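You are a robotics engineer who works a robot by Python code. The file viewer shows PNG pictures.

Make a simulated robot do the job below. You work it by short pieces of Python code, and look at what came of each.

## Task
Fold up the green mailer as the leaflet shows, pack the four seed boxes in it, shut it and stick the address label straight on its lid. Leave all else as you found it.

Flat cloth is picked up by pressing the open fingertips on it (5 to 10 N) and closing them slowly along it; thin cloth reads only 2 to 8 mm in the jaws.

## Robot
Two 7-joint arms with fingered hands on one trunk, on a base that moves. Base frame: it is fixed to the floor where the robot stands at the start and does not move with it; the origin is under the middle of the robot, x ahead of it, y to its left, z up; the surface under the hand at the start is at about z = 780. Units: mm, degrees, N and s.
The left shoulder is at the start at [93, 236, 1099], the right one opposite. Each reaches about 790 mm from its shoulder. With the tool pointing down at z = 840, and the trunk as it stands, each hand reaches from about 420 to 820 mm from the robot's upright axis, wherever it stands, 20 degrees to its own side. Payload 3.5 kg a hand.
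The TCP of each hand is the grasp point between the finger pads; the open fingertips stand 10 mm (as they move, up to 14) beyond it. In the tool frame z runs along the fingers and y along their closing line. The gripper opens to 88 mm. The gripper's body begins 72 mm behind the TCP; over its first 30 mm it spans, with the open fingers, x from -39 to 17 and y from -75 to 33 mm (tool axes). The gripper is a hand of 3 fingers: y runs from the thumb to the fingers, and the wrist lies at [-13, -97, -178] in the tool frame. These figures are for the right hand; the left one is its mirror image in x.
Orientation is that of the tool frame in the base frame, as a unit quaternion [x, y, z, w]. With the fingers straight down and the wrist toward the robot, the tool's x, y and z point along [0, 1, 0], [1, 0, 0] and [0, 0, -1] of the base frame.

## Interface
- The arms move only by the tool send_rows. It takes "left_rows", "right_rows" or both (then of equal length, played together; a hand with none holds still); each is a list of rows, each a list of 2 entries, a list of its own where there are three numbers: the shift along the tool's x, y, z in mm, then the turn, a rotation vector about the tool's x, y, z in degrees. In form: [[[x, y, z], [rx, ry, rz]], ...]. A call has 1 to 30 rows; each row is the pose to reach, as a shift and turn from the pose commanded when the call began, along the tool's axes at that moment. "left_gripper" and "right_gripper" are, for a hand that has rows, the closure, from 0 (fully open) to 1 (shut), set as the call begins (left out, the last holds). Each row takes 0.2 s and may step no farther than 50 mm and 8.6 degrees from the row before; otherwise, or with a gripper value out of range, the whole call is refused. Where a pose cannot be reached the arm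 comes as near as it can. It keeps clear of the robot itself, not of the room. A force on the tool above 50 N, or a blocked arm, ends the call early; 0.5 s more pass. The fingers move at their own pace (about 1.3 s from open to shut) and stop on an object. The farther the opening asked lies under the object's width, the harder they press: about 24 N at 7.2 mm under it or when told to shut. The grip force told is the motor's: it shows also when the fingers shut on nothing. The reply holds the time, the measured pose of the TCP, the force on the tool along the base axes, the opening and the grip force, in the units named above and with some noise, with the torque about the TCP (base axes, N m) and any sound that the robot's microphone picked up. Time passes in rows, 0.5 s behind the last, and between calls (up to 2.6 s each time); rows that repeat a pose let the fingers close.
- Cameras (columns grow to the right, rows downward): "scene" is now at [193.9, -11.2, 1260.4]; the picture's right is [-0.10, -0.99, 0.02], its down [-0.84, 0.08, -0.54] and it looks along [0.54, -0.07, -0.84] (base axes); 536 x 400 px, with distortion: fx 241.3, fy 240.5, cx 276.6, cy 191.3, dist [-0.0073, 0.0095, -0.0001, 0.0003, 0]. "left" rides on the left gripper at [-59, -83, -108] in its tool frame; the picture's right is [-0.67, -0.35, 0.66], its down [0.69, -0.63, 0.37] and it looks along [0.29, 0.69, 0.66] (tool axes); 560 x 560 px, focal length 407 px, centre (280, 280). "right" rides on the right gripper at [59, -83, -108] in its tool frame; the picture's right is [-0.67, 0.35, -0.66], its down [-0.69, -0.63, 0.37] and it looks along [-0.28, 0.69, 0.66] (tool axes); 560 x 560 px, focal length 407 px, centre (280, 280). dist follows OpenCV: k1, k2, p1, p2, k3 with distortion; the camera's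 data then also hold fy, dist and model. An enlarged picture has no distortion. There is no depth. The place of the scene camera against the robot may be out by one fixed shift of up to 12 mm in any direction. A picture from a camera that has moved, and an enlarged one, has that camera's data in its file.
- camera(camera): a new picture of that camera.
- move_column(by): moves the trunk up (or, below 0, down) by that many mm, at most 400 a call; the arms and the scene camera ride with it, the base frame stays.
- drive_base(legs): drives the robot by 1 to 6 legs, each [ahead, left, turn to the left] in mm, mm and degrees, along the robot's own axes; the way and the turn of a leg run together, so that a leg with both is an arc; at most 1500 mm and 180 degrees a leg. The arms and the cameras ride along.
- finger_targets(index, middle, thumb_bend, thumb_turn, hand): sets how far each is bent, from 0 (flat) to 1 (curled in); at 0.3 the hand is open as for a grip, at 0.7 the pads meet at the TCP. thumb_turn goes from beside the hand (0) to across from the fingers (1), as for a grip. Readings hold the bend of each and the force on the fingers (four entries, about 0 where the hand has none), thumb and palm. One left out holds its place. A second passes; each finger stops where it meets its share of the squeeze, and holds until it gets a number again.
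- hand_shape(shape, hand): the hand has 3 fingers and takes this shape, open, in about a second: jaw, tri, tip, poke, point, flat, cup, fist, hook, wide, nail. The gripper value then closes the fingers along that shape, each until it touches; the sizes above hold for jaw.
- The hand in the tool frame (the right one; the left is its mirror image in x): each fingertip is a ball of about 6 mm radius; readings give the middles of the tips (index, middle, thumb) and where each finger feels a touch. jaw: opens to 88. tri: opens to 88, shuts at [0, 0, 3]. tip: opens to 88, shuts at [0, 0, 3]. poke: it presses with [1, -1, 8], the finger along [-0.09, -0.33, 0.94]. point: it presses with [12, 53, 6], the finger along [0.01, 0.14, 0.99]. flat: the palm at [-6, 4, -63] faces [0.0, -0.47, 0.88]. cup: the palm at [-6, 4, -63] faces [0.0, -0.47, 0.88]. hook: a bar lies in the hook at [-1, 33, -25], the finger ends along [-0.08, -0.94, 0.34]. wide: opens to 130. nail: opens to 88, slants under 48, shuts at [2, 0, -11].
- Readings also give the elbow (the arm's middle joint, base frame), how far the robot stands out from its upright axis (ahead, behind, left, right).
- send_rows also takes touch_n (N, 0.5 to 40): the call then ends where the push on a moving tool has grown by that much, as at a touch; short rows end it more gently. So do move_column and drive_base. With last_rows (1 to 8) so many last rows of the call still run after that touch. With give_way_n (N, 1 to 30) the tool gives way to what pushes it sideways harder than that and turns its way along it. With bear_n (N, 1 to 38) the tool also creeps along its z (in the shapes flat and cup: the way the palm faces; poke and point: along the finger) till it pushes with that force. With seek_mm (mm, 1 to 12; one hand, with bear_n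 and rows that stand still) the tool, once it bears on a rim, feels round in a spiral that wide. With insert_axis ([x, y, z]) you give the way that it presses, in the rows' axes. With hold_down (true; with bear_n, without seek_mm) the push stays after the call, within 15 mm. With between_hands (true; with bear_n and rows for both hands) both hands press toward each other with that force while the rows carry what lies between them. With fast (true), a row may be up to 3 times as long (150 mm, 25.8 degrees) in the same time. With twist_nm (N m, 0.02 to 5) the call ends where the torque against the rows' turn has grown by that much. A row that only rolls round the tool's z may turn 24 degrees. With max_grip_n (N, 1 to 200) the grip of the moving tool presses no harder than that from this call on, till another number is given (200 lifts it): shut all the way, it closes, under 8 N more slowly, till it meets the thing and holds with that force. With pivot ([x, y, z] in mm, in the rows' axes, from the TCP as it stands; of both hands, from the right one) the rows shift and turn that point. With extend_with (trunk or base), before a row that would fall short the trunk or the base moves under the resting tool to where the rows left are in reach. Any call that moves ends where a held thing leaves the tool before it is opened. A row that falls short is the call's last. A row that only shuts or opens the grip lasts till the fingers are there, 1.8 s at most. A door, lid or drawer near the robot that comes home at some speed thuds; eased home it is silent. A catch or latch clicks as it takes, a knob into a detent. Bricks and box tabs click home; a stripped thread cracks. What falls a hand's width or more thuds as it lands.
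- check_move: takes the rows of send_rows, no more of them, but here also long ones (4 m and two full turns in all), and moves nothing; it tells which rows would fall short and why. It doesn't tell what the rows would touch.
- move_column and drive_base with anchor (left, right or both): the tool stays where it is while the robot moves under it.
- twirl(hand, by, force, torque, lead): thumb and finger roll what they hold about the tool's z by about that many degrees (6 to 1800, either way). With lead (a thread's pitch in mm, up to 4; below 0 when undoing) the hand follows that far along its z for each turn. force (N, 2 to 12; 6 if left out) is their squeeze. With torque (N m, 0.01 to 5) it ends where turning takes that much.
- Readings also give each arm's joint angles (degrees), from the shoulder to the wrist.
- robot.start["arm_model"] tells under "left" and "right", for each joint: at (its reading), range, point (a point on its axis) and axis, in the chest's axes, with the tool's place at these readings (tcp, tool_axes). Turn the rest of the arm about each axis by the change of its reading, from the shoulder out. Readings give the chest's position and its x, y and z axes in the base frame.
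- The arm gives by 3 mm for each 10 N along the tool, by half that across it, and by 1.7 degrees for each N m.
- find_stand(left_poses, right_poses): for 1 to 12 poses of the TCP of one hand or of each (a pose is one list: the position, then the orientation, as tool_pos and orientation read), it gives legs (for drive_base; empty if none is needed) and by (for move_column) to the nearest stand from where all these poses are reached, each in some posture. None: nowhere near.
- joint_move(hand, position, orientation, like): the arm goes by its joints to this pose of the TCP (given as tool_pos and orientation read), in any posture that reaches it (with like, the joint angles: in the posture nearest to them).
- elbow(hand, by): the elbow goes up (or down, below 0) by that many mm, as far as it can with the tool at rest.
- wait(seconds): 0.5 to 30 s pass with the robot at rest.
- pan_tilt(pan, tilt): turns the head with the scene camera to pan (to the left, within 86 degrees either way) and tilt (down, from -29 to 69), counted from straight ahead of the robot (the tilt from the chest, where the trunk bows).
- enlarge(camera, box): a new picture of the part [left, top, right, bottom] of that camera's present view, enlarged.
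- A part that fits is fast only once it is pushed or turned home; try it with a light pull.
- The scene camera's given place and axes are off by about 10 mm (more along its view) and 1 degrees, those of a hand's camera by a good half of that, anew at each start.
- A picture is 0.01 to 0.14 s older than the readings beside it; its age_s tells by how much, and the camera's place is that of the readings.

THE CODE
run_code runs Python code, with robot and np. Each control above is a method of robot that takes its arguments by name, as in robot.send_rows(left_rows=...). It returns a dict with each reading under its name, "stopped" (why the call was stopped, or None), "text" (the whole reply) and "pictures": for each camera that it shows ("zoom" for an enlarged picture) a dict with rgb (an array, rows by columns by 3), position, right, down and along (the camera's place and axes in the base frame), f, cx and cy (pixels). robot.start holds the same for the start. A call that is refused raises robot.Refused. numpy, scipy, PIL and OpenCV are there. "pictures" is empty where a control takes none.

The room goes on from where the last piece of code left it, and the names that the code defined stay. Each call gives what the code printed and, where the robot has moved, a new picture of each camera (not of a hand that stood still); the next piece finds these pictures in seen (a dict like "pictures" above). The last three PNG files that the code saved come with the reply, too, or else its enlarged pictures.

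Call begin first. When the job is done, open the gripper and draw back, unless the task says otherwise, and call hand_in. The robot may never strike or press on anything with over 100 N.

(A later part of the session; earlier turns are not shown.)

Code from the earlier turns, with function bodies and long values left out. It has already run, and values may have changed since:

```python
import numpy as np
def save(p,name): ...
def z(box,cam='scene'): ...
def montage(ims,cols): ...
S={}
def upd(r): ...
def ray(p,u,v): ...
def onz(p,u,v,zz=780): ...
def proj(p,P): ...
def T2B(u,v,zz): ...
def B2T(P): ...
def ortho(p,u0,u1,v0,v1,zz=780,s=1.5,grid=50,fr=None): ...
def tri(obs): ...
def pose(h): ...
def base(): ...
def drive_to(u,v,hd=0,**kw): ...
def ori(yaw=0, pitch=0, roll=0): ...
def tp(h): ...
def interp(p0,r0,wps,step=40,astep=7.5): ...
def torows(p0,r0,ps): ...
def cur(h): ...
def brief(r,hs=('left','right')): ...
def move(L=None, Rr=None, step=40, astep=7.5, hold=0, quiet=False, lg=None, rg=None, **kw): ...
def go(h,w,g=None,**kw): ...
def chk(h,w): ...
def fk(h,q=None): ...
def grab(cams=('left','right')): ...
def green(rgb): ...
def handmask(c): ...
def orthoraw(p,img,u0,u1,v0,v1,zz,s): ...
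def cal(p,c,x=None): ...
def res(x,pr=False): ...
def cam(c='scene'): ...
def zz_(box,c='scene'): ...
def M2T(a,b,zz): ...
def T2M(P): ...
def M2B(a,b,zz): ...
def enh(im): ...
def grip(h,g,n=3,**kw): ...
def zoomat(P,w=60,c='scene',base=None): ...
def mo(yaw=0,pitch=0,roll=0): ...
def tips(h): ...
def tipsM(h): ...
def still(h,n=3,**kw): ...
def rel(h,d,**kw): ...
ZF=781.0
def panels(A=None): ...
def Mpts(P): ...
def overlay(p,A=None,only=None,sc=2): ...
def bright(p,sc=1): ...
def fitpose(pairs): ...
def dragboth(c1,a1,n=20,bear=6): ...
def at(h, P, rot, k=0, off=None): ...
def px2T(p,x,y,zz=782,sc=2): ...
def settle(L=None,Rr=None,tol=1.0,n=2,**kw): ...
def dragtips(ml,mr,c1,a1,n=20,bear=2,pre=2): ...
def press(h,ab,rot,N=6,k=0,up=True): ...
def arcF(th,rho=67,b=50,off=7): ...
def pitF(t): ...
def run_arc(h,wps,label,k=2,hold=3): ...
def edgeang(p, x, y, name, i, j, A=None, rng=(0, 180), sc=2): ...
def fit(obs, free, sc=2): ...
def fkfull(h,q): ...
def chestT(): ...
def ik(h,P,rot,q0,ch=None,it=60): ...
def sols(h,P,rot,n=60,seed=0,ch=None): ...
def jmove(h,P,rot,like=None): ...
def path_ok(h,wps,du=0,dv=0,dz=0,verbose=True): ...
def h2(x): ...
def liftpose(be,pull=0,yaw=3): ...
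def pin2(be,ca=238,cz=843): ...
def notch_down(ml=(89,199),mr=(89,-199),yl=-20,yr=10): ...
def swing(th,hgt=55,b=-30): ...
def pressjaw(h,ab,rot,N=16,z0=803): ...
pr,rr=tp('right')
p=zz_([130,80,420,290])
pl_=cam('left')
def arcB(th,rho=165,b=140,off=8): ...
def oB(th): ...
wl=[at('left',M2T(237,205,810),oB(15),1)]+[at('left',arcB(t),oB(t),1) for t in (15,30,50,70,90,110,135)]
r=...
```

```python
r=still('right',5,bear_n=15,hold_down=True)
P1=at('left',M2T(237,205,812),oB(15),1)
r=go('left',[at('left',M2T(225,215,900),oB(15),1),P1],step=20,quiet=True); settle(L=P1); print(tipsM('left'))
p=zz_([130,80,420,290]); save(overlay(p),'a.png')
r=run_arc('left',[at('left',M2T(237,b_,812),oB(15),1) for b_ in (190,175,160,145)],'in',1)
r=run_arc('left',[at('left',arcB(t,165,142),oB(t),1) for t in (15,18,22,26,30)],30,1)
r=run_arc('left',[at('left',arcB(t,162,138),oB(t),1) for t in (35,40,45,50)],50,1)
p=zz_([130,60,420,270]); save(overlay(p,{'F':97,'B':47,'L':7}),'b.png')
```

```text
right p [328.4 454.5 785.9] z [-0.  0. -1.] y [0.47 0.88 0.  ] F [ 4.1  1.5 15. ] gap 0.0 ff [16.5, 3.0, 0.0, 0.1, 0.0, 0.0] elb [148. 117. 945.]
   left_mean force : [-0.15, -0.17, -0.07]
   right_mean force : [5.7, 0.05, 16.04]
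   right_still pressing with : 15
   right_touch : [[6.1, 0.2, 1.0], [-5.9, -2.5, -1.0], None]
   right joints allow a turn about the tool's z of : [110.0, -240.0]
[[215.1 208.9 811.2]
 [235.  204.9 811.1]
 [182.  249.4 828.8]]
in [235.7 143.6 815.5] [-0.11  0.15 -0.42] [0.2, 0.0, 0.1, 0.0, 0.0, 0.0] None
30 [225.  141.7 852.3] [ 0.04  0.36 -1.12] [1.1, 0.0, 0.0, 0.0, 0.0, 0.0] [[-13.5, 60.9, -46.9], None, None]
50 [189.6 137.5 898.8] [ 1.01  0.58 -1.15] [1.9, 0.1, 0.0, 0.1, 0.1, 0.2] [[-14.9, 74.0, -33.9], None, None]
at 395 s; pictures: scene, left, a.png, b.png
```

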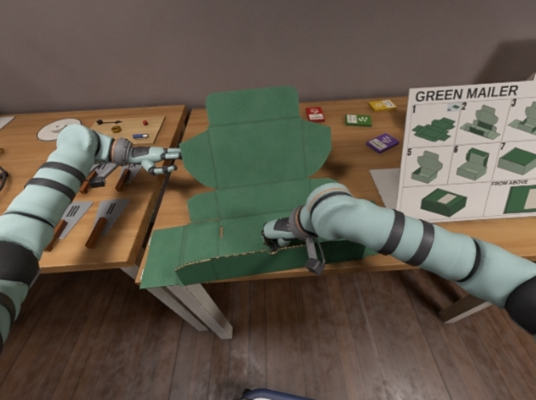

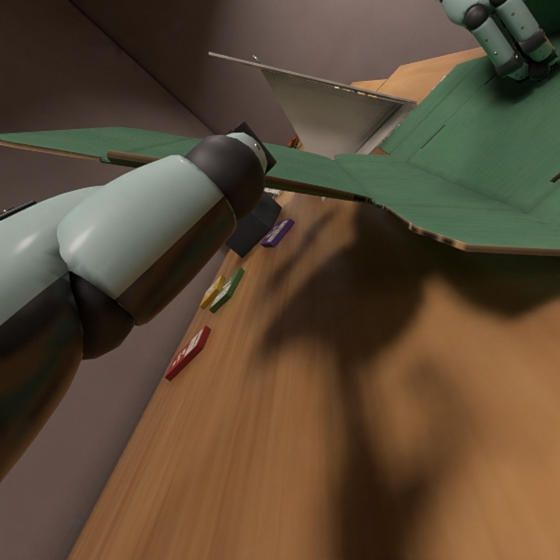

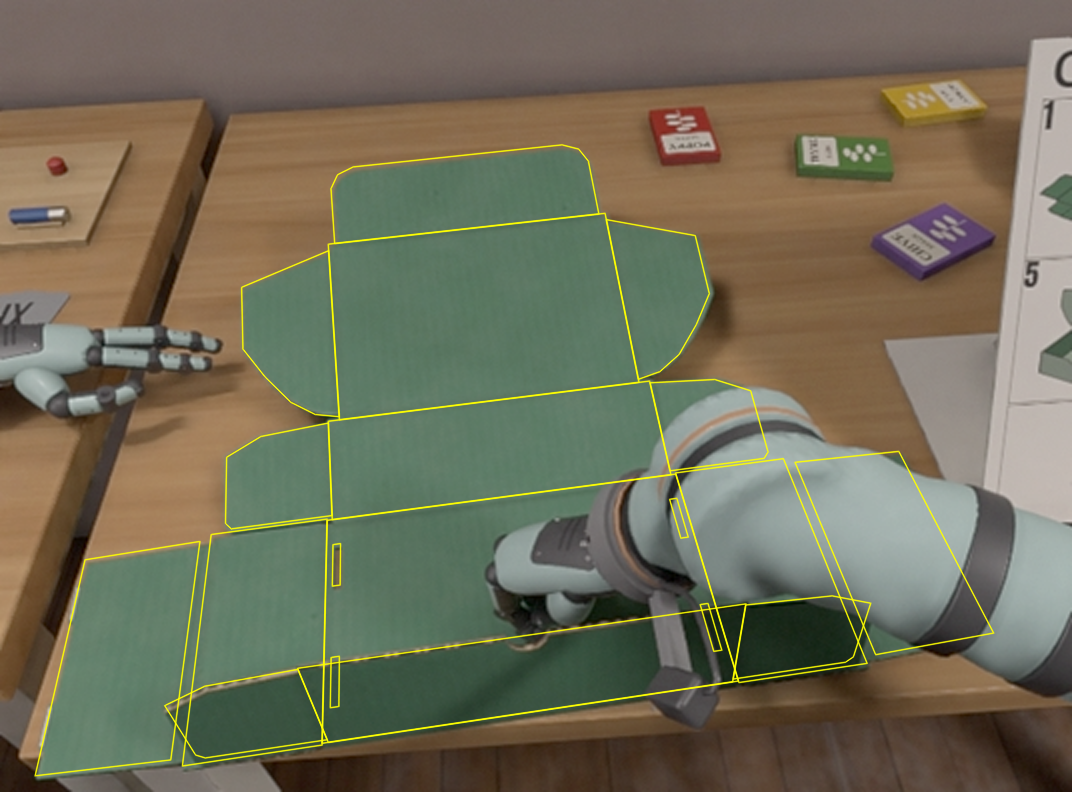

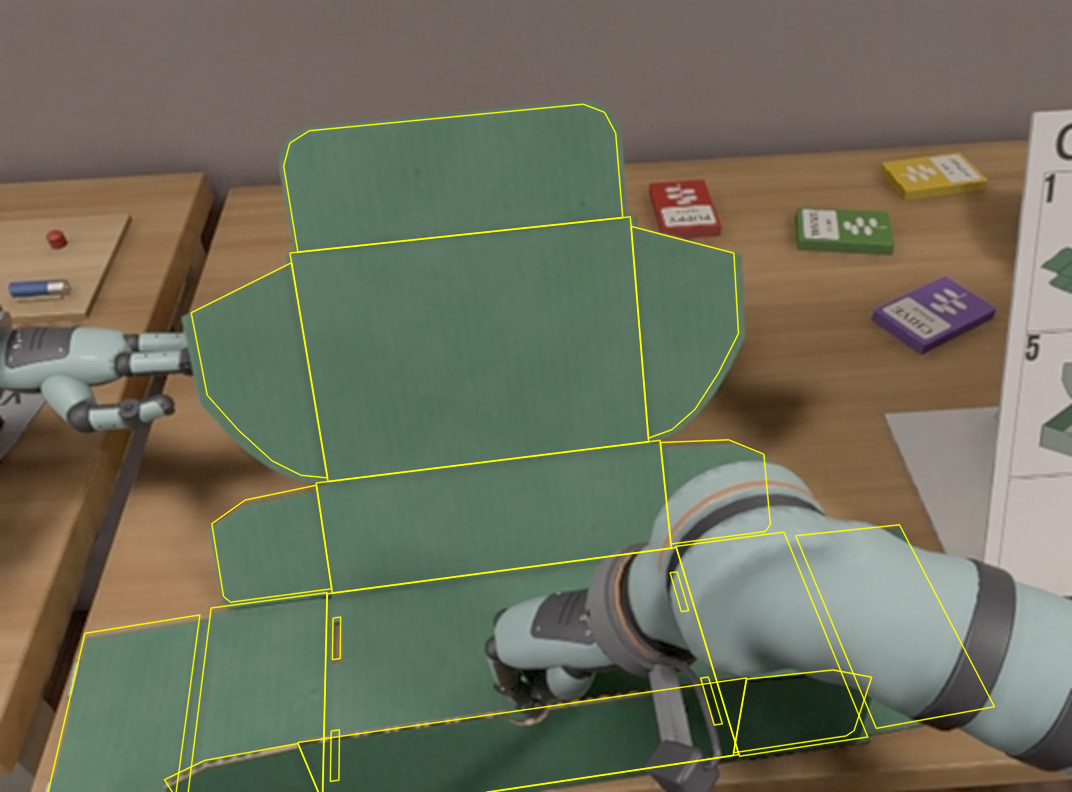

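```python
for ths in ([58,64,70,76],[82,88,94,100]):
    r=run_arc('left',[at('left',arcB(t,160,136),oB(t),0) for t in ths],ths[-1],0)
p=zz_([130,60,420,270]); save(overlay(p,{'F':97,'B':96,'L':8}),'a.png')
r=run_arc('left',[at('left',arcB(t,160,136),oB(t),0) for t in (92,84,76,68,60,54)],54,0)
p=zz_([130,60,420,270]); save(overlay(p,{'F':97,'B':58,'L':5}),'b.png')
```

```text
76 [122.9 135.5 935.3] [ 0.82  0.92 -1.04] [1.7, 0.0, 0.1, 0.0, 0.1, 0.1] [[-14.7, 73.0, -32.1], None, None]
100 [ 58.3 134.7 940. ] [ 0.97  0.79 -0.02] [1.1, 0.1, 0.1, 0.0, 0.1, 0.1] [[-13.2, 81.9, -20.5], None, None]
54 [180.9 138.4 912.8] [ 0.3   0.25 -0.2 ] [0.3, 0.0, 0.1, 0.0, 0.1, 0.0] None
at 401 s; pictures: scene, left, a.png, b.png
```

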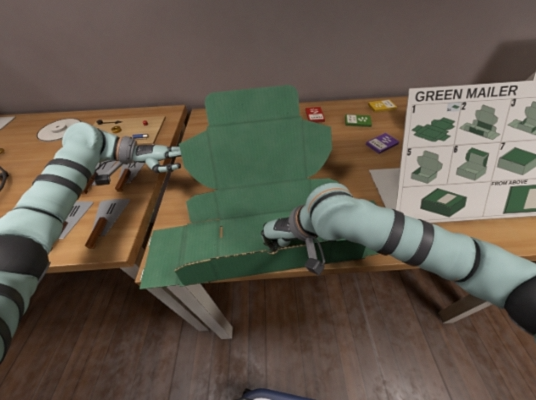

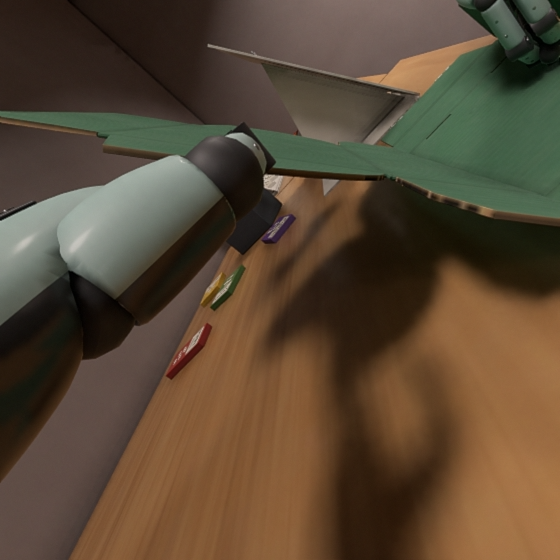

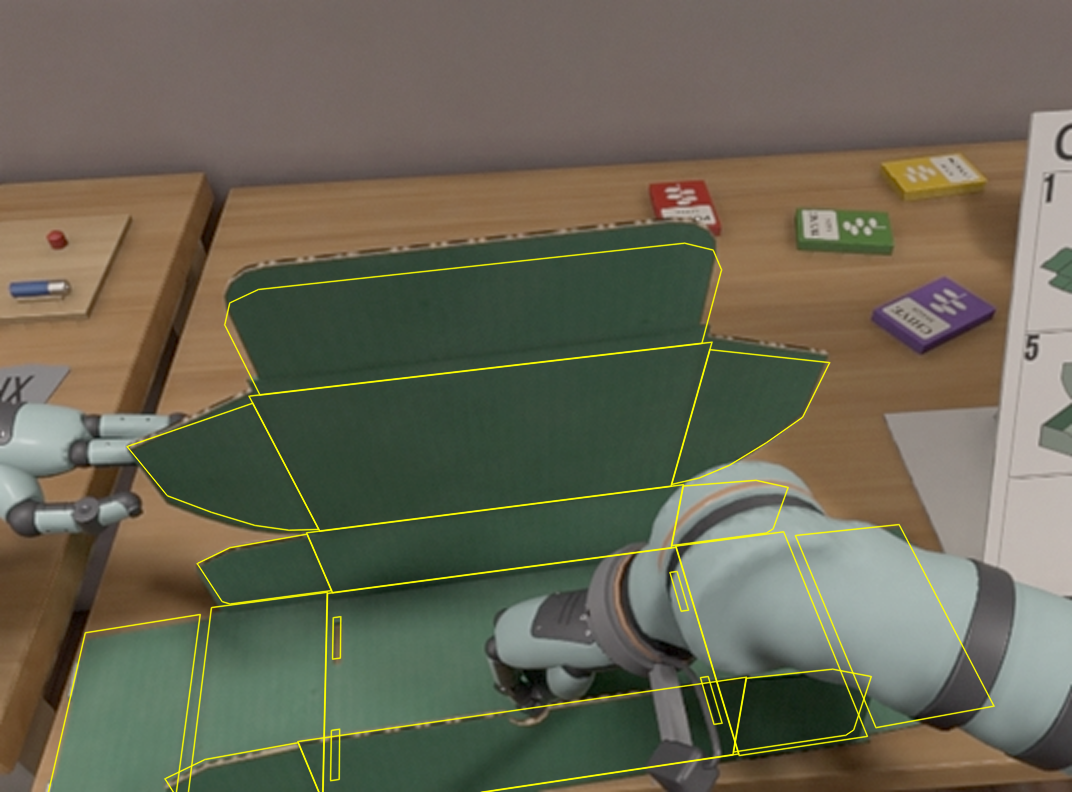

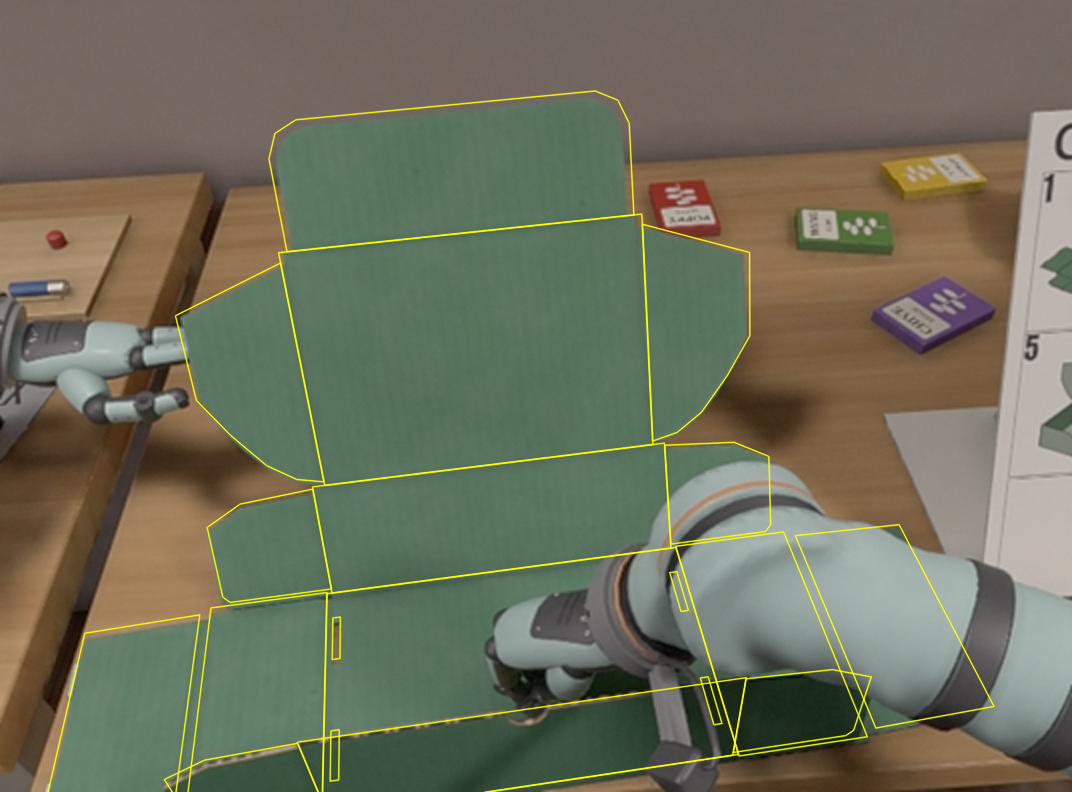

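```python
pr,rr=tp('right')
r=go('right',[(pr+[4,0,12],rr),(pr+[10,0,105],rr),(M2T(-5,-232,895),mo(35,0)),(M2T(-5,-232,830),mo(35,0))],quiet=True,step=30)
grip('right',1.0,3,max_grip_n=24)
pressjaw('right',(-5,-232),mo(35,0),N=16)
p=zz_([130,60,420,270]); save(overlay(p,{'F':97,'B':54,'L':3}),'a.png')
for ths in ([62,70,78,86,94,102],[108,114,120],[125,130]):
    r=run_arc('left',[at('left',arcB(t,160,134),oB(t),0) for t in ths],ths[-1],0)
p=zz_([130,100,420,310]); save(overlay(p,{'F':97,'B':126,'L':6}),'b.png')
```

```text
press right [  -5.7 -231.   785.9] [2.34, -1.2, 13.92]
102 [ 52.5 132.6 945.4] [ 0.53  0.52 -0.06] [1.0, 0.0, 0.1, 0.1, 0.1, 0.0] [[-13.3, 86.5, -30.3], None, None]
120 [  5.  134.9 925.5] [ 0.92 -0.3   0.86] [1.0, 0.0, 0.1, 0.0, 0.0, 0.0] [[-12.9, 86.0, -30.3], None, None]
130 [-18.7 134.1 908.8] [ 0.71 -0.05  1.27] [0.0, 1.3, 0.0, 0.0, 0.0, 0.1] [None, [5.4, 82.2, -7.1], None]
at 417 s; pictures: scene, right, left, a.png, b.png
```

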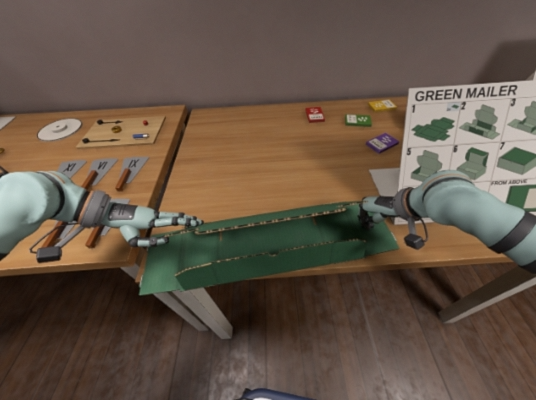

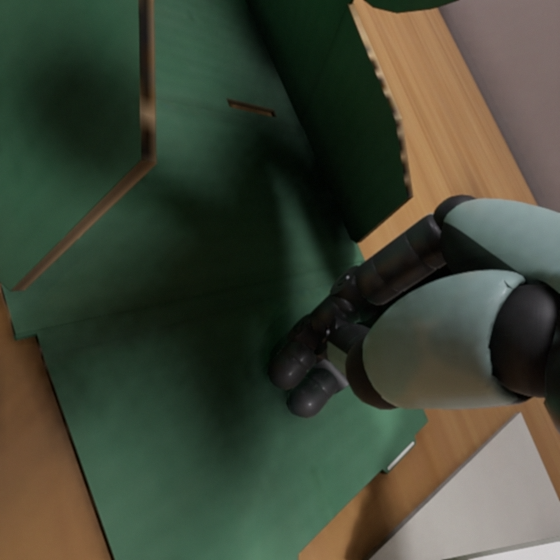

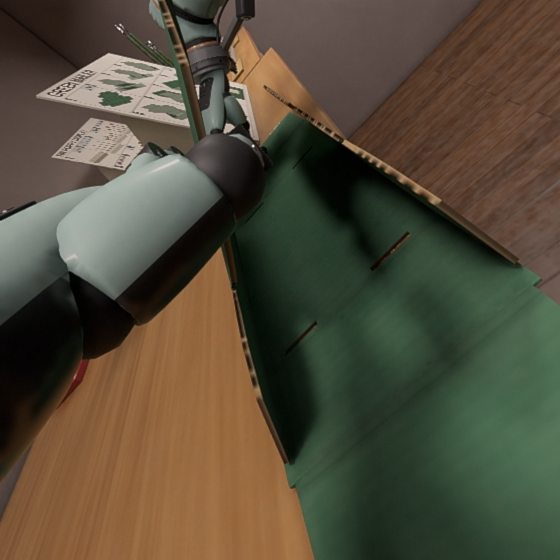

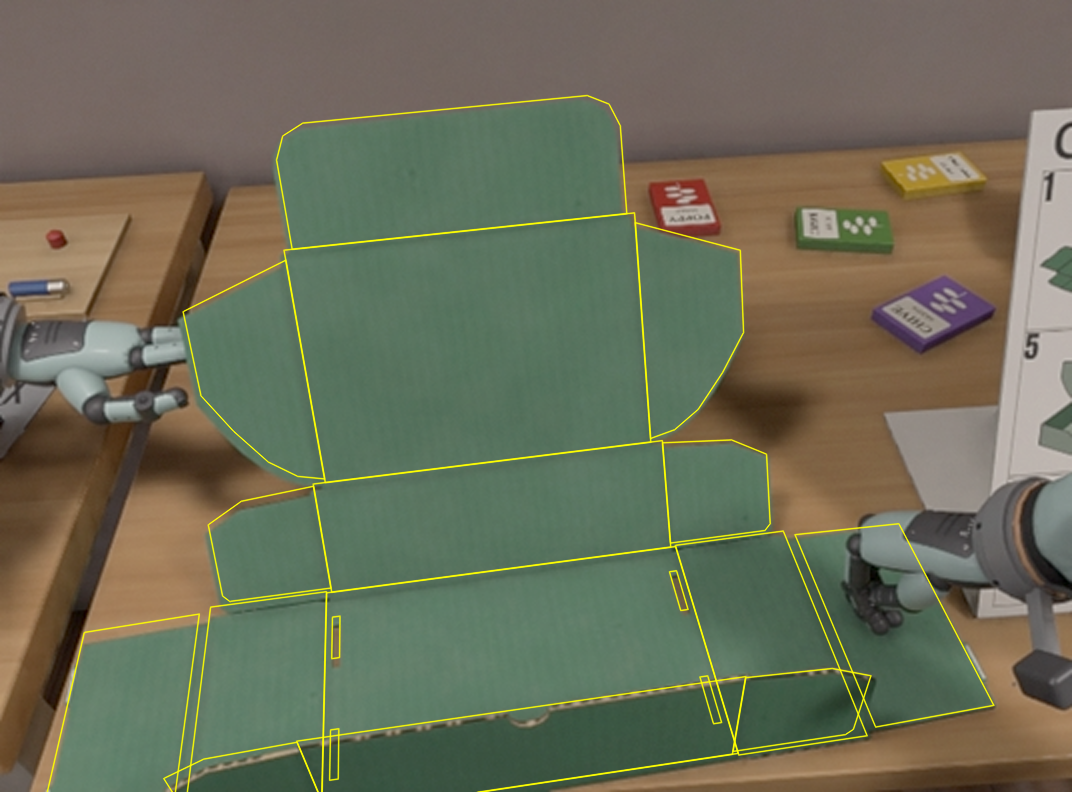

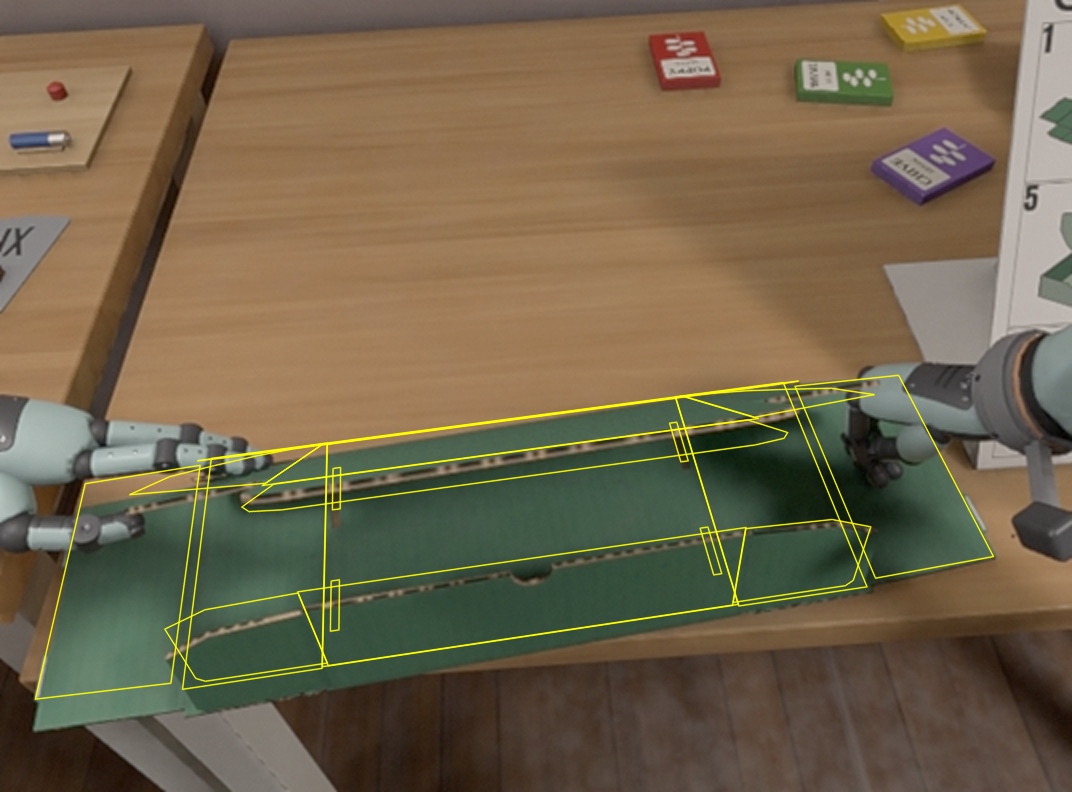

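```python
ANG={'F':97,'B':126,'L':3}
fit([(p,'Il',1,34,730),(p,'Ir',1,993,557),(p,'F',2,302,611),(p,'F',1,745,535),(p,'T',(3,4),500,460)],['u','v','a','F','B'])
for t in (130,134,138,142):
    r=run_arc('left',[at('left',arcB(t,160,134),oB(t),0)],t,0)
    if np.linalg.norm(S['left_mean force'])>2.6: break
pl_=cam('left'); save(overlay(pl_,{'F':97,'B':135,'L':5},sc=2),'a.png')
r=run_arc('left',[at('left',arcB(t,160,134),oB(t),0) for t in (130,122,114,106,98,92,86,80,74)],74,0)
p=zz_([130,60,420,270]); save(overlay(p,{'F':97,'B':88,'L':3}),'b.png')
```

```text
{'u': np.float64(347.9), 'v': np.float64(470.8), 'a': np.float64(7.0), 'F': np.float64(98.1), 'B': np.float64(125.5)} res [-1.8 -0.3  1.1 -0.5 -1.6 -0.1  2.3 -1.   0. ]
130 [-21.7 133.  909.8] [1.18 0.02 0.81] [0.1, 1.4, 0.0, 0.1, 0.0, 0.0] [None, [4.1, 83.8, -10.2], None]
134 [-27.4 135.5 902.7] [1.   0.2  0.43] [0.8, 0.1, 0.0, 0.0, 0.0, 0.0] [[-13.3, 87.1, -31.3], None, None]
138 [-35.7 134.9 894.3] [0.83 0.75 0.76] [0.0, 1.3, 0.0, 0.0, 0.1, 0.1] [None, [11.9, 80.0, -4.1], None]
142 [-44.  136.4 885.6] [0.94 0.15 1.22] [0.0, 1.2, 0.0, 0.1, 0.0, 0.0] [None, [9.7, 81.5, -5.3], None]
74 [131.4 134.1 925.2] [ 0.01 -0.14  0.01] [1.9, 0.1, 0.0, 0.0, 2.3, 0.0] [[-16.8, 62.9, -63.3], None, [-34.4, 35.6, -41.7]]
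at 425 s; pictures: scene, left, a.png, b.png
```

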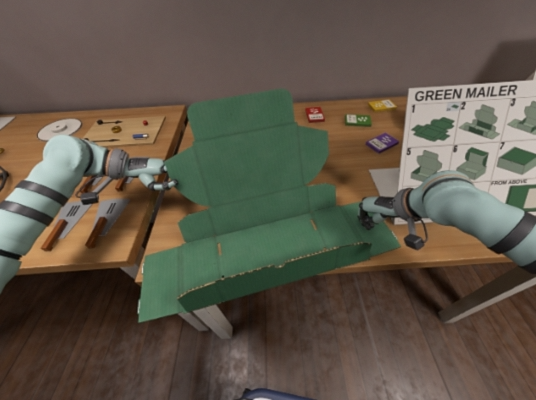

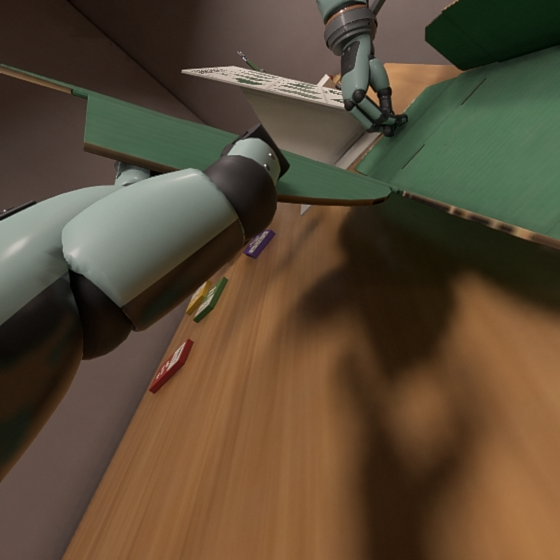

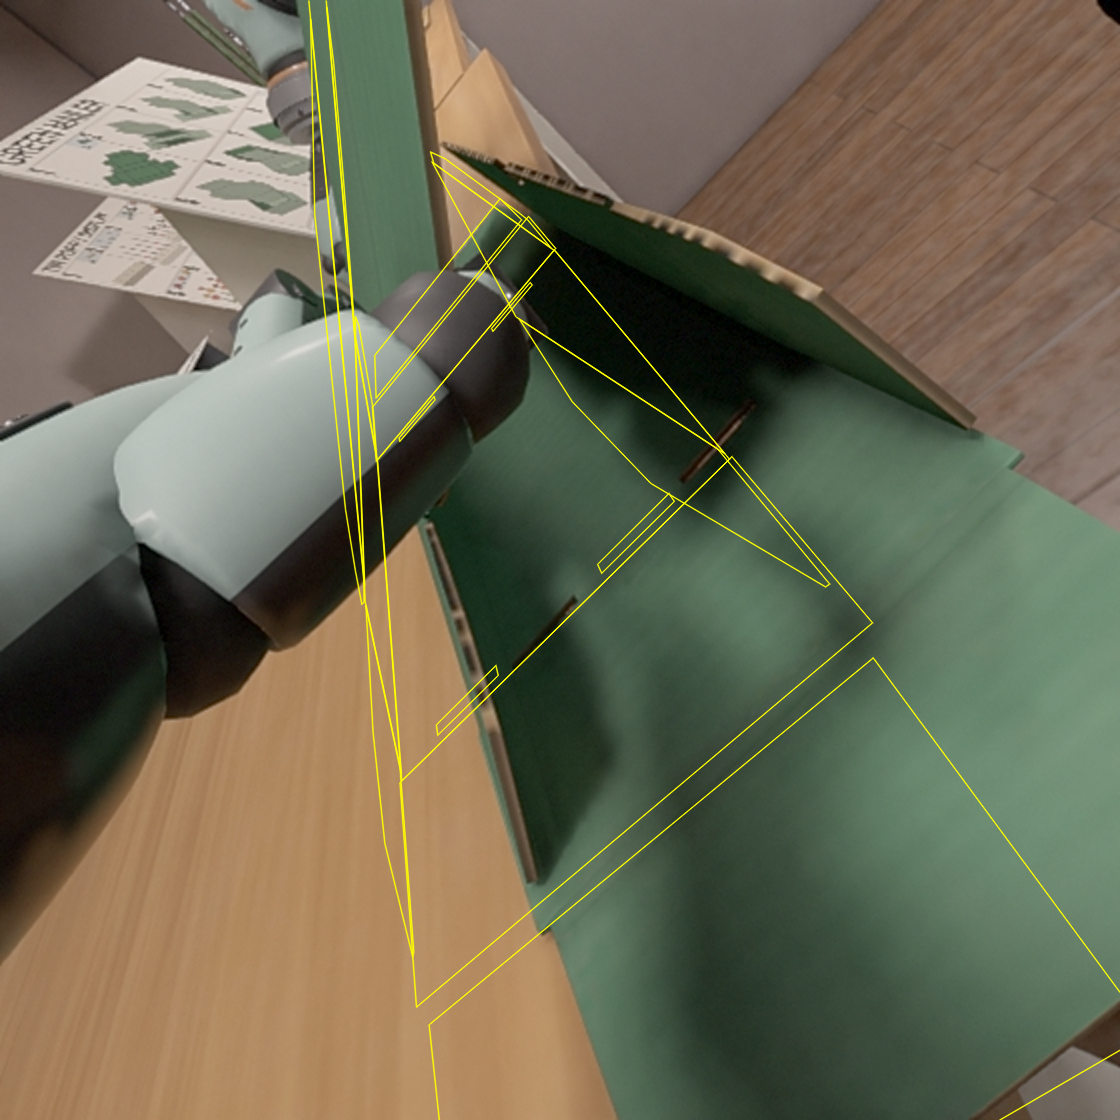

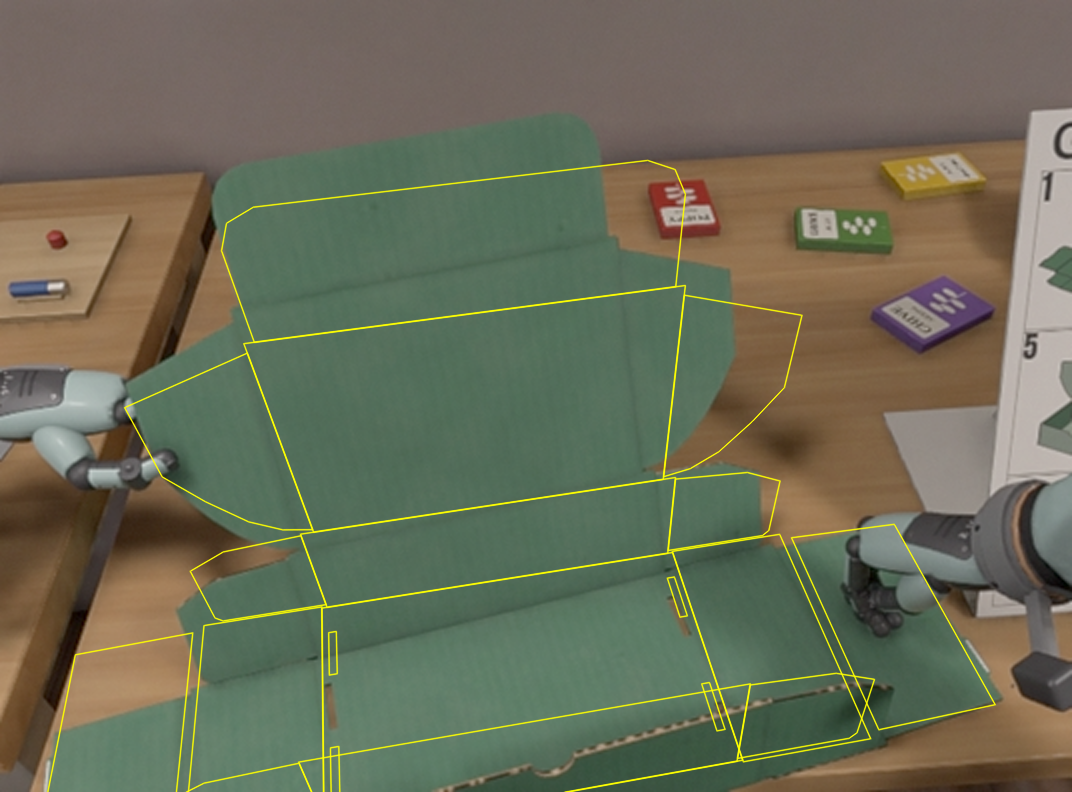

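```python
pl,rl=tp('left'); d=rl.apply([0,1,0]); d[2]=0; d/=np.linalg.norm(d)
r=go('left',[(pl-d*15+[-6,0,4],rl),(pl-d*85+[-15,0,10],rl)],step=8,hold=2)
upd(robot.pan_tilt(pan=12,tilt=40))
p=zz_([110,55,420,330]); save(overlay(p,{'F':97,'B':80,'L':3}),'b.png')
```

```text
left p [451.  706.4 868.9] z [ 0.06 -0.44 -0.89] y [ 0.1  -0.89  0.45] F [ 0.1 -0.4  0.2] gap 37.8 ff [0.0, 0.1, 0.0, 0.0, 0.0, 0.0] elb [161. 917. 951.]
STOPPED stopped in row 6 (left hand): the held thing left the tool; the commanded pose is now the measured one
   right_still pressing with : 16
   right_touch : [[5.6, -4.9, -2.3], [-3.6, -11.6, 1.8], None]
   left joints allow a turn about the tool's z of : [40.0, -60.0]
   stopped in row 6 (left hand) : the held thing left the tool; the commanded pose is now the measured one
at 429 s; pictures: scene, left, b.png
```

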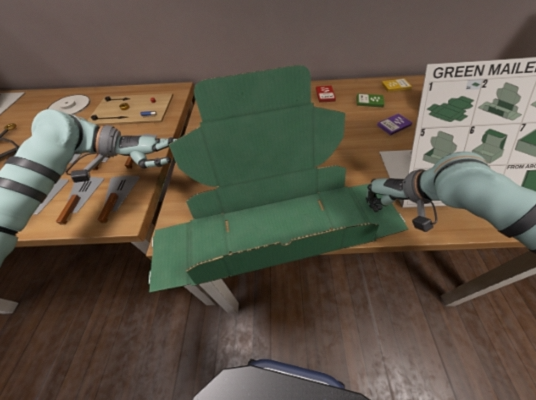

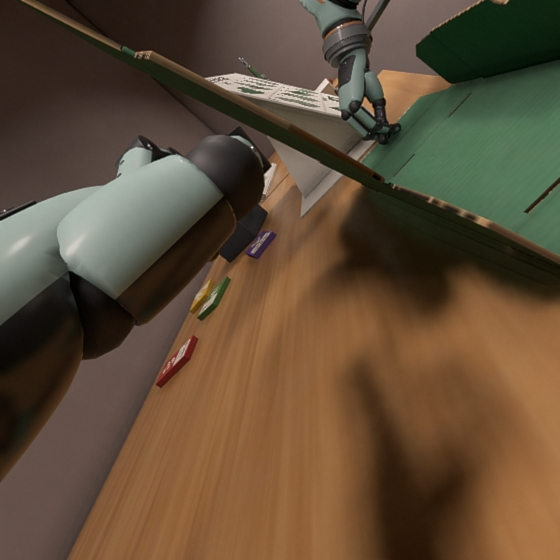

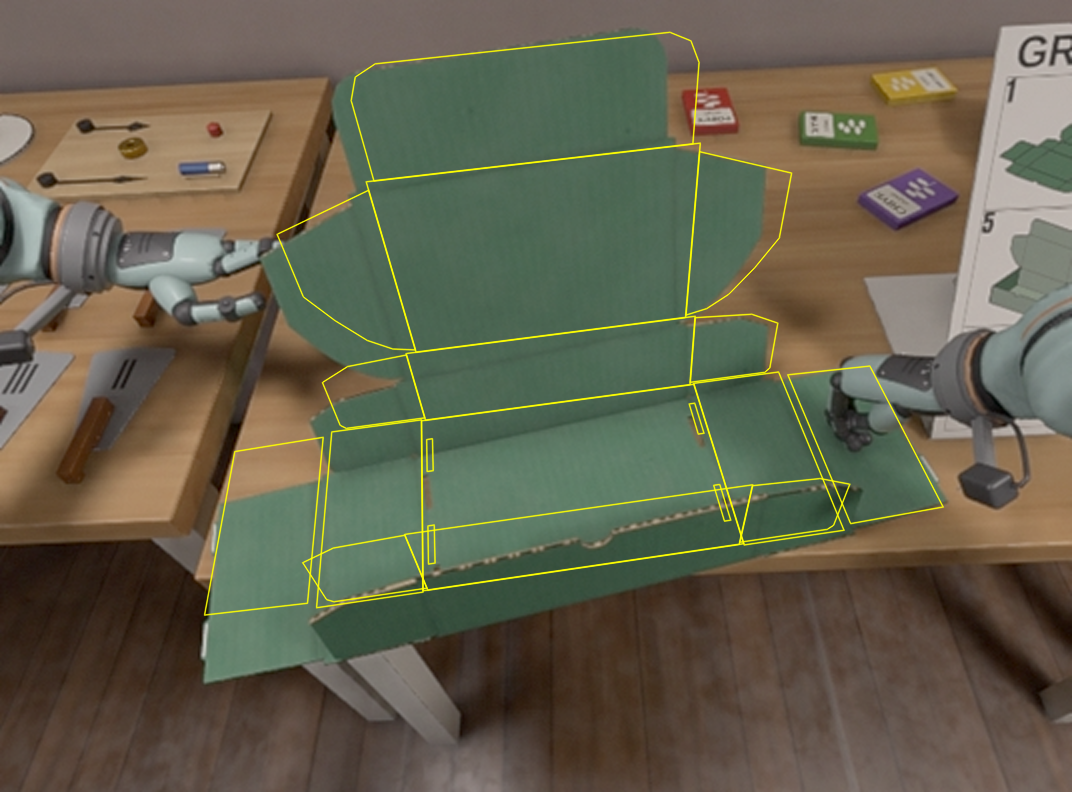

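```python
ANG={'F':98,'B':70,'L':3}
fit([(p,'Il',1,204,682),(p,'Il',2,223,505),(p,'Ir',1,948,503),(p,'F',2,421,578),(p,'Wr',5,764,168),(p,'L',1,673,138),(p,'Wl',5,260,258),(p,'BEl',1,333,471)],['u','v','a','F','B','L'])
pl,rl=tp('left')
r=go('left',[(pl-d*50+[0,0,10],rl),(pl-d*60+[-80,0,60],rl)],step=20,quiet=True)
print(M2T(-73,240,0),M2T(-5,-232,0),T2M(tp('right')[0]))
P0=M2T(-100,240,783)
rot=ori(-25,-5)
path_ok('left',[at('left',P0+[0,0,80],rot,1),at('left',P0,rot,1),at('left',P0+[120,0,5],rot,1)])
```

```text
{'u': np.float64(324.6), 'v': np.float64(466.5), 'a': np.float64(12.5), 'F': np.float64(99.0), 'B': np.float64(80.8), 'L': np.float64(-11.3)} res [ 0.5  1.  -1.8 -0.4  0.5 -0.9 -2.1  0.2  0.2 -0.7  0.2  0.6  0.9  0.
  1.8 -0.5]
[201.52631861 685.15777835   0.        ] [369.6910902  238.91949044   0.        ] [  -2.39493984 -230.60555394  785.4       ]
False [-66.  -2.  20. 144.  76. -99.  13.] margin 0.0 elb [-312.  718.  987.]
False [-57.  11.   9. 144.  55. -85.  11.] margin 0.0 elb [-285.  786.  955.]
False [ -13.   35.   12.  144.   72. -109.   47.] margin 0.0 elb [-64. 891. 847.]
at 431 s; pictures: scene, left
```

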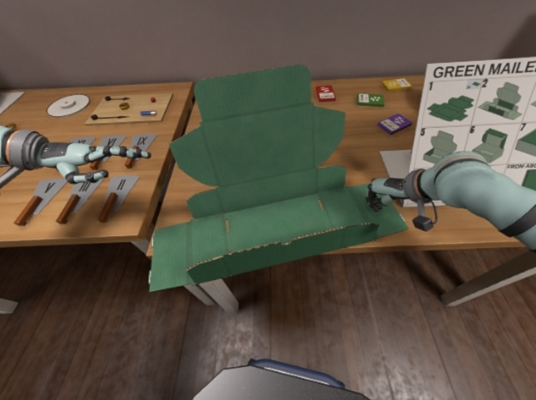

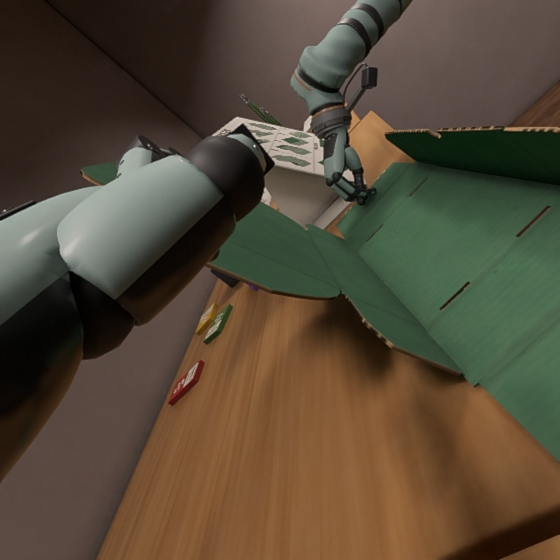

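```python
pl_=zz_([180,100,560,480],'left'); save(overlay(pl_),'a.png')
pr_=cam('right'); save(overlay(pr_),'b.png')
```

```text
at 431 s; pictures: a.png, b.png
```

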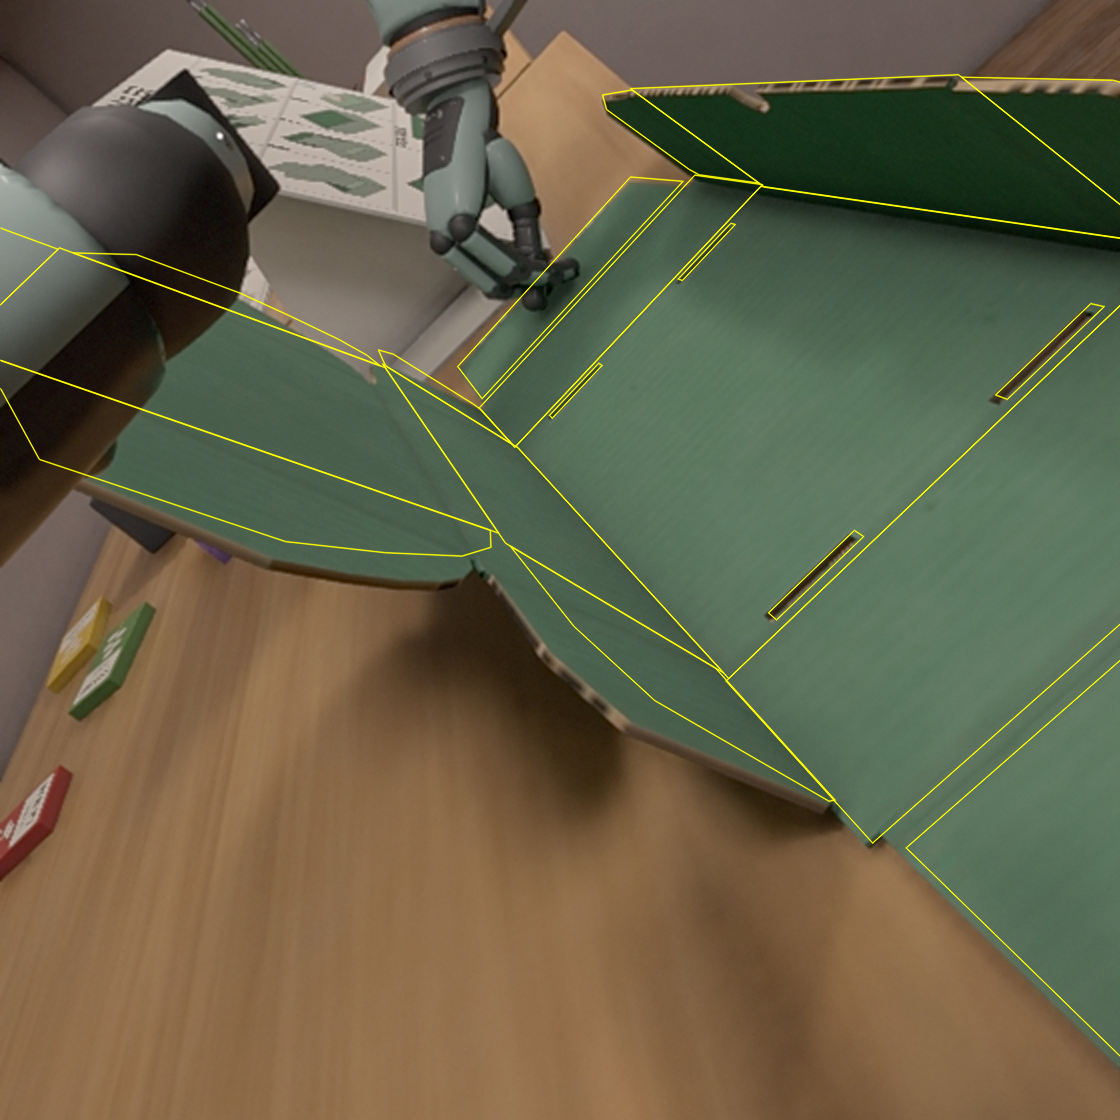

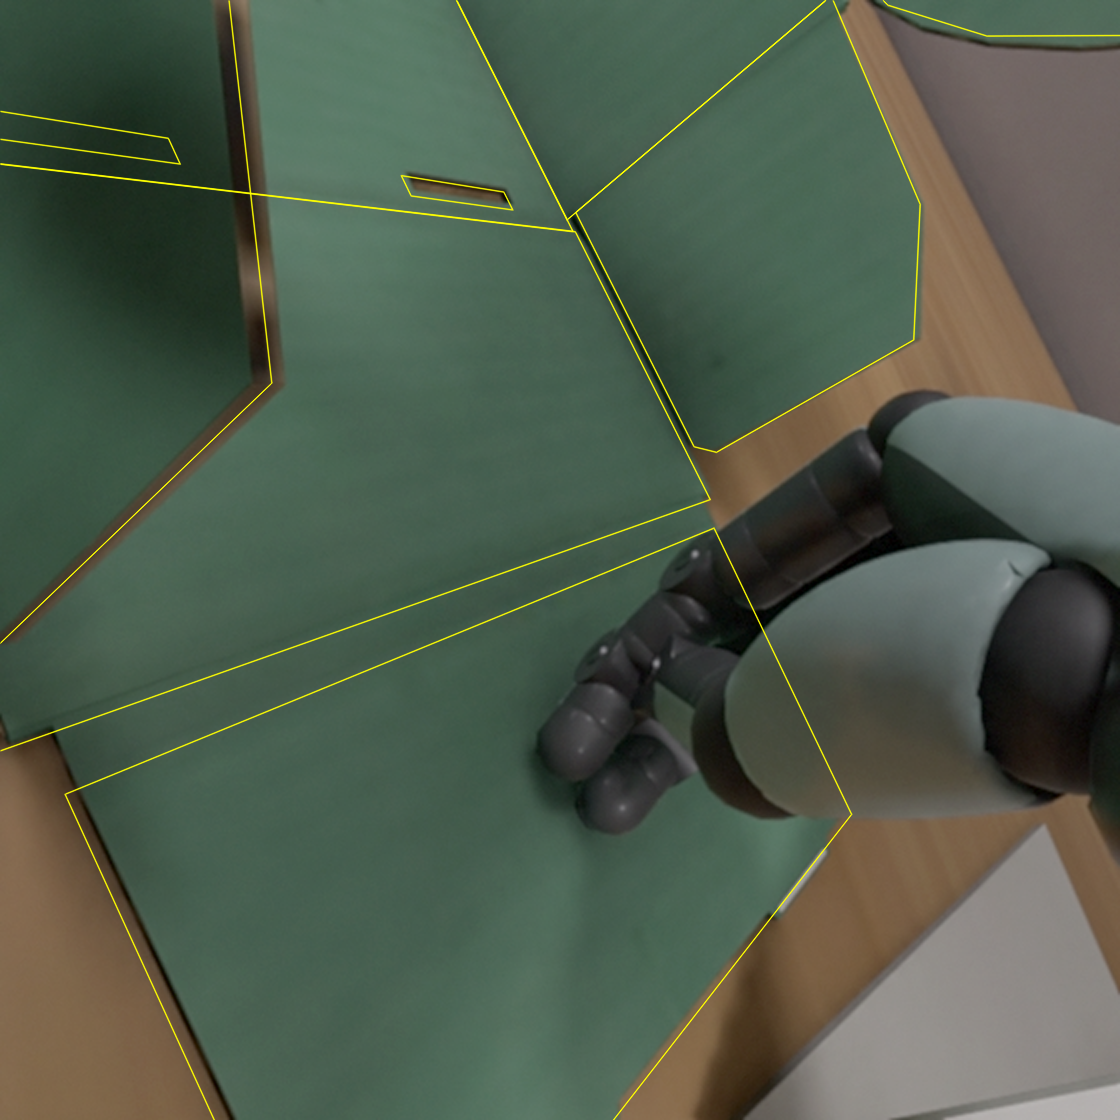

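```python
fit([(p,'Il',1,204,682),(p,'Il',2,223,505),(p,'Ir',1,948,503),(p,'F',2,421,578),(p,'Wr',5,764,168),(p,'L',1,673,138),(p,'Wl',5,260,258),(p,'BEl',1,333,471),(pl_,'BEl',3,625,728),(pl_,'BEl',5,482,572),(pl_,'Wl',3,272,565)],['u','v','a','F','B','L'])
r=upd(robot.drive_base(legs=[[0,0,13],[-110,0,0]],anchor='right')); print(base(),r['stopped'])
r=still('right',4,bear_n=10,hold_down=True)
upd(robot.pan_tilt(pan=0,tilt=36))
upd(robot.hand_shape(shape='point',hand='left')); upd(robot.wait(seconds=0.5))
rot=ori(-45,0)
path_ok('left',[at('left',P0+[0,0,80],rot,0),at('left',P0,rot,0),at('left',P0+[120,0,5],rot,0)]); print(S['left_fingertips']); brief(r)
```

```text
{'u': np.float64(330.0), 'v': np.float64(464.8), 'a': np.float64(11.5), 'F': np.float64(93.3), 'B': np.float64(76.5), 'L': np.float64(-7.0)} res [ 2.3 -6.3  1.1 -5.9  1.4 -1.4 -0.9  0.1  1.2 -3.7  1.7 -2.7  5.4 -6.5
  4.1 -5.1 -7.6  1.9 -2.4  1.4 37.6 12. ]
(array([-248.23476856,  481.09177885]), np.float64(-0.3999999999999986)) None
right p [372.4 239.4 785.4] z [ 0.01 -0.   -1.  ] y [0.77 0.64 0.  ] F [0.1 4.3 9.6] gap 0.0 ff [0.0, 7.0, 0.0, 0.0, 0.0, 0.0] elb [ 43.  38. 982.]
   left_mean force : [-0.26, -0.12, 0.08]
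   right_mean force : [1.29, 4.32, 11.17]
   right_still pressing with : 10
   right_touch : [None, [-12.8, -10.7, 3.2], None]
   right joints allow a turn about the tool's z of : [120.0, -70.0]
True [ 20.  88. -14. 137.  92. -59.  28.] margin 7.0 elb [-103. 1019. 1060.]
True [ 16.  77. -22. 133.  77. -57.  24.] margin 11.0 elb [-111. 1010.  995.]
True [ 39.  66. -32. 108.  89. -64.  13.] margin 36.0 elb [-27. 971. 968.]
[[-12.7, 53.6, 0.1], [8.0, -6.6, -48.6], [-15.4, 25.9, -23.2]]
left p [181.8 869.4 927.4] z [ 0.15 -0.42 -0.9 ] y [ 0.29 -0.85  0.44] F [ 0.9  0.7 -0.4] gap 0.1 ff [0.0, 0.1, 0.0, 0.0, 0.0, 0.0] elb [-138. 1005.  984.]
right p [372.4 239.4 785.4] z [ 0.01 -0.   -1.  ] y [0.77 0.64 0.  ] F [-1.6  4.3 10.2] gap 0.0 ff [0.0, 7.1, 0.0, 0.0, 0.0, 0.1] elb [ 43.  38. 982.]
   left_mean force : [-0.26, -0.12, 0.08]
   right_mean force : [1.29, 4.32, 11.17]
   right_still pressing with : 10
   right_touch : [None, [-12.8, -10.7, 3.2], None]
   right joints allow a turn about the tool's z of : [120.0, -70.0]
at 440 s; pictures: scene, left
```

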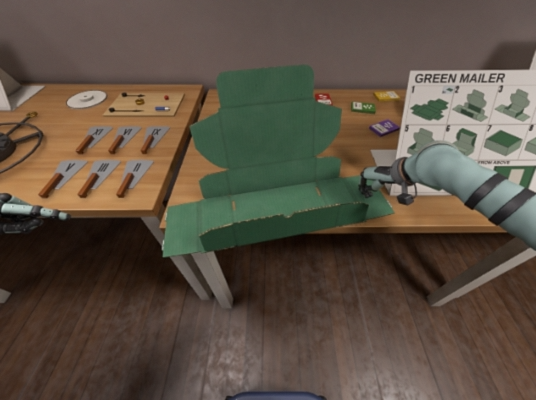

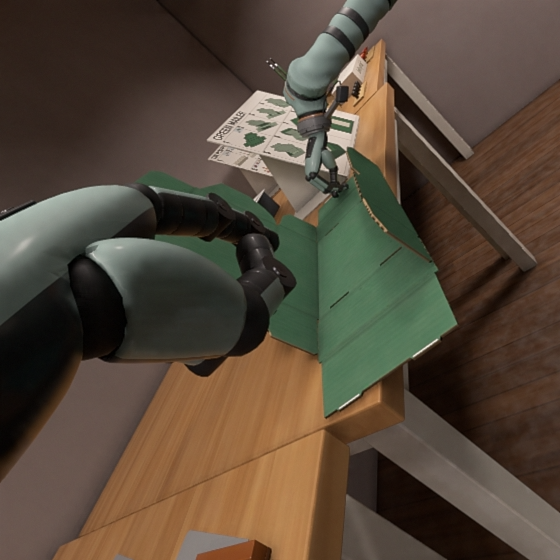

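```python
fit([(p,'Il',1,204,682),(p,'Il',2,223,505),(p,'Ir',1,948,503),(p,'F',2,421,578),(p,'Wr',5,764,168),(p,'L',1,673,138),(p,'Wl',5,260,258),(p,'BEl',1,333,471),(pl_,'BEl',3,625,728),(pl_,'BEl',5,482,572),(pl_,'Wl',2,272,565)],['u','v','a','F','B','L'])
rot=ori(-40,0)
r=go('left',[at('left',(180,700,880),rot),at('left',(180,690,777),rot)],step=25,quiet=True); settle(L=at('left',(180,690,777),rot))
r=run_arc('left',[at('left',(u_,690+(u_-180)*0.15,777),rot) for u_ in np.linspace(186,260,14)],'push',0); print(tips('left')[0])
r=go('left',[at('left',(245,702,785),rot),at('left',(230,730,880),rot),at('left',(330,760,960),ori(-70,10))],quiet=True)
p=zz_([130,45,420,290]); save(overlay(p),'b.png')
```

```text
{'u': np.float64(333.5), 'v': np.float64(461.8), 'a': np.float64(11.6), 'F': np.float64(90.7), 'B': np.float64(75.3), 'L': np.float64(-6.8)} res [  5.2  -8.8   3.5  -7.8   2.5  -3.6   2.1  -0.2   1.7  -5.9   2.6  -5.
   8.6  -9.3   6.3  -6.9 -15.9   4.1  -8.6   4.8  70.2  16.2]
push [-22.8 252.6 775.5] [-0.74  0.29 -0.12] [0.8, 0.1, 0.1, 0.0, 0.0, 0.1] [[-7.9, 57.0, -4.3], None, None]
[260.57591894 704.65311049 775.5       ]
at 450 s; pictures: scene, left, b.png
```

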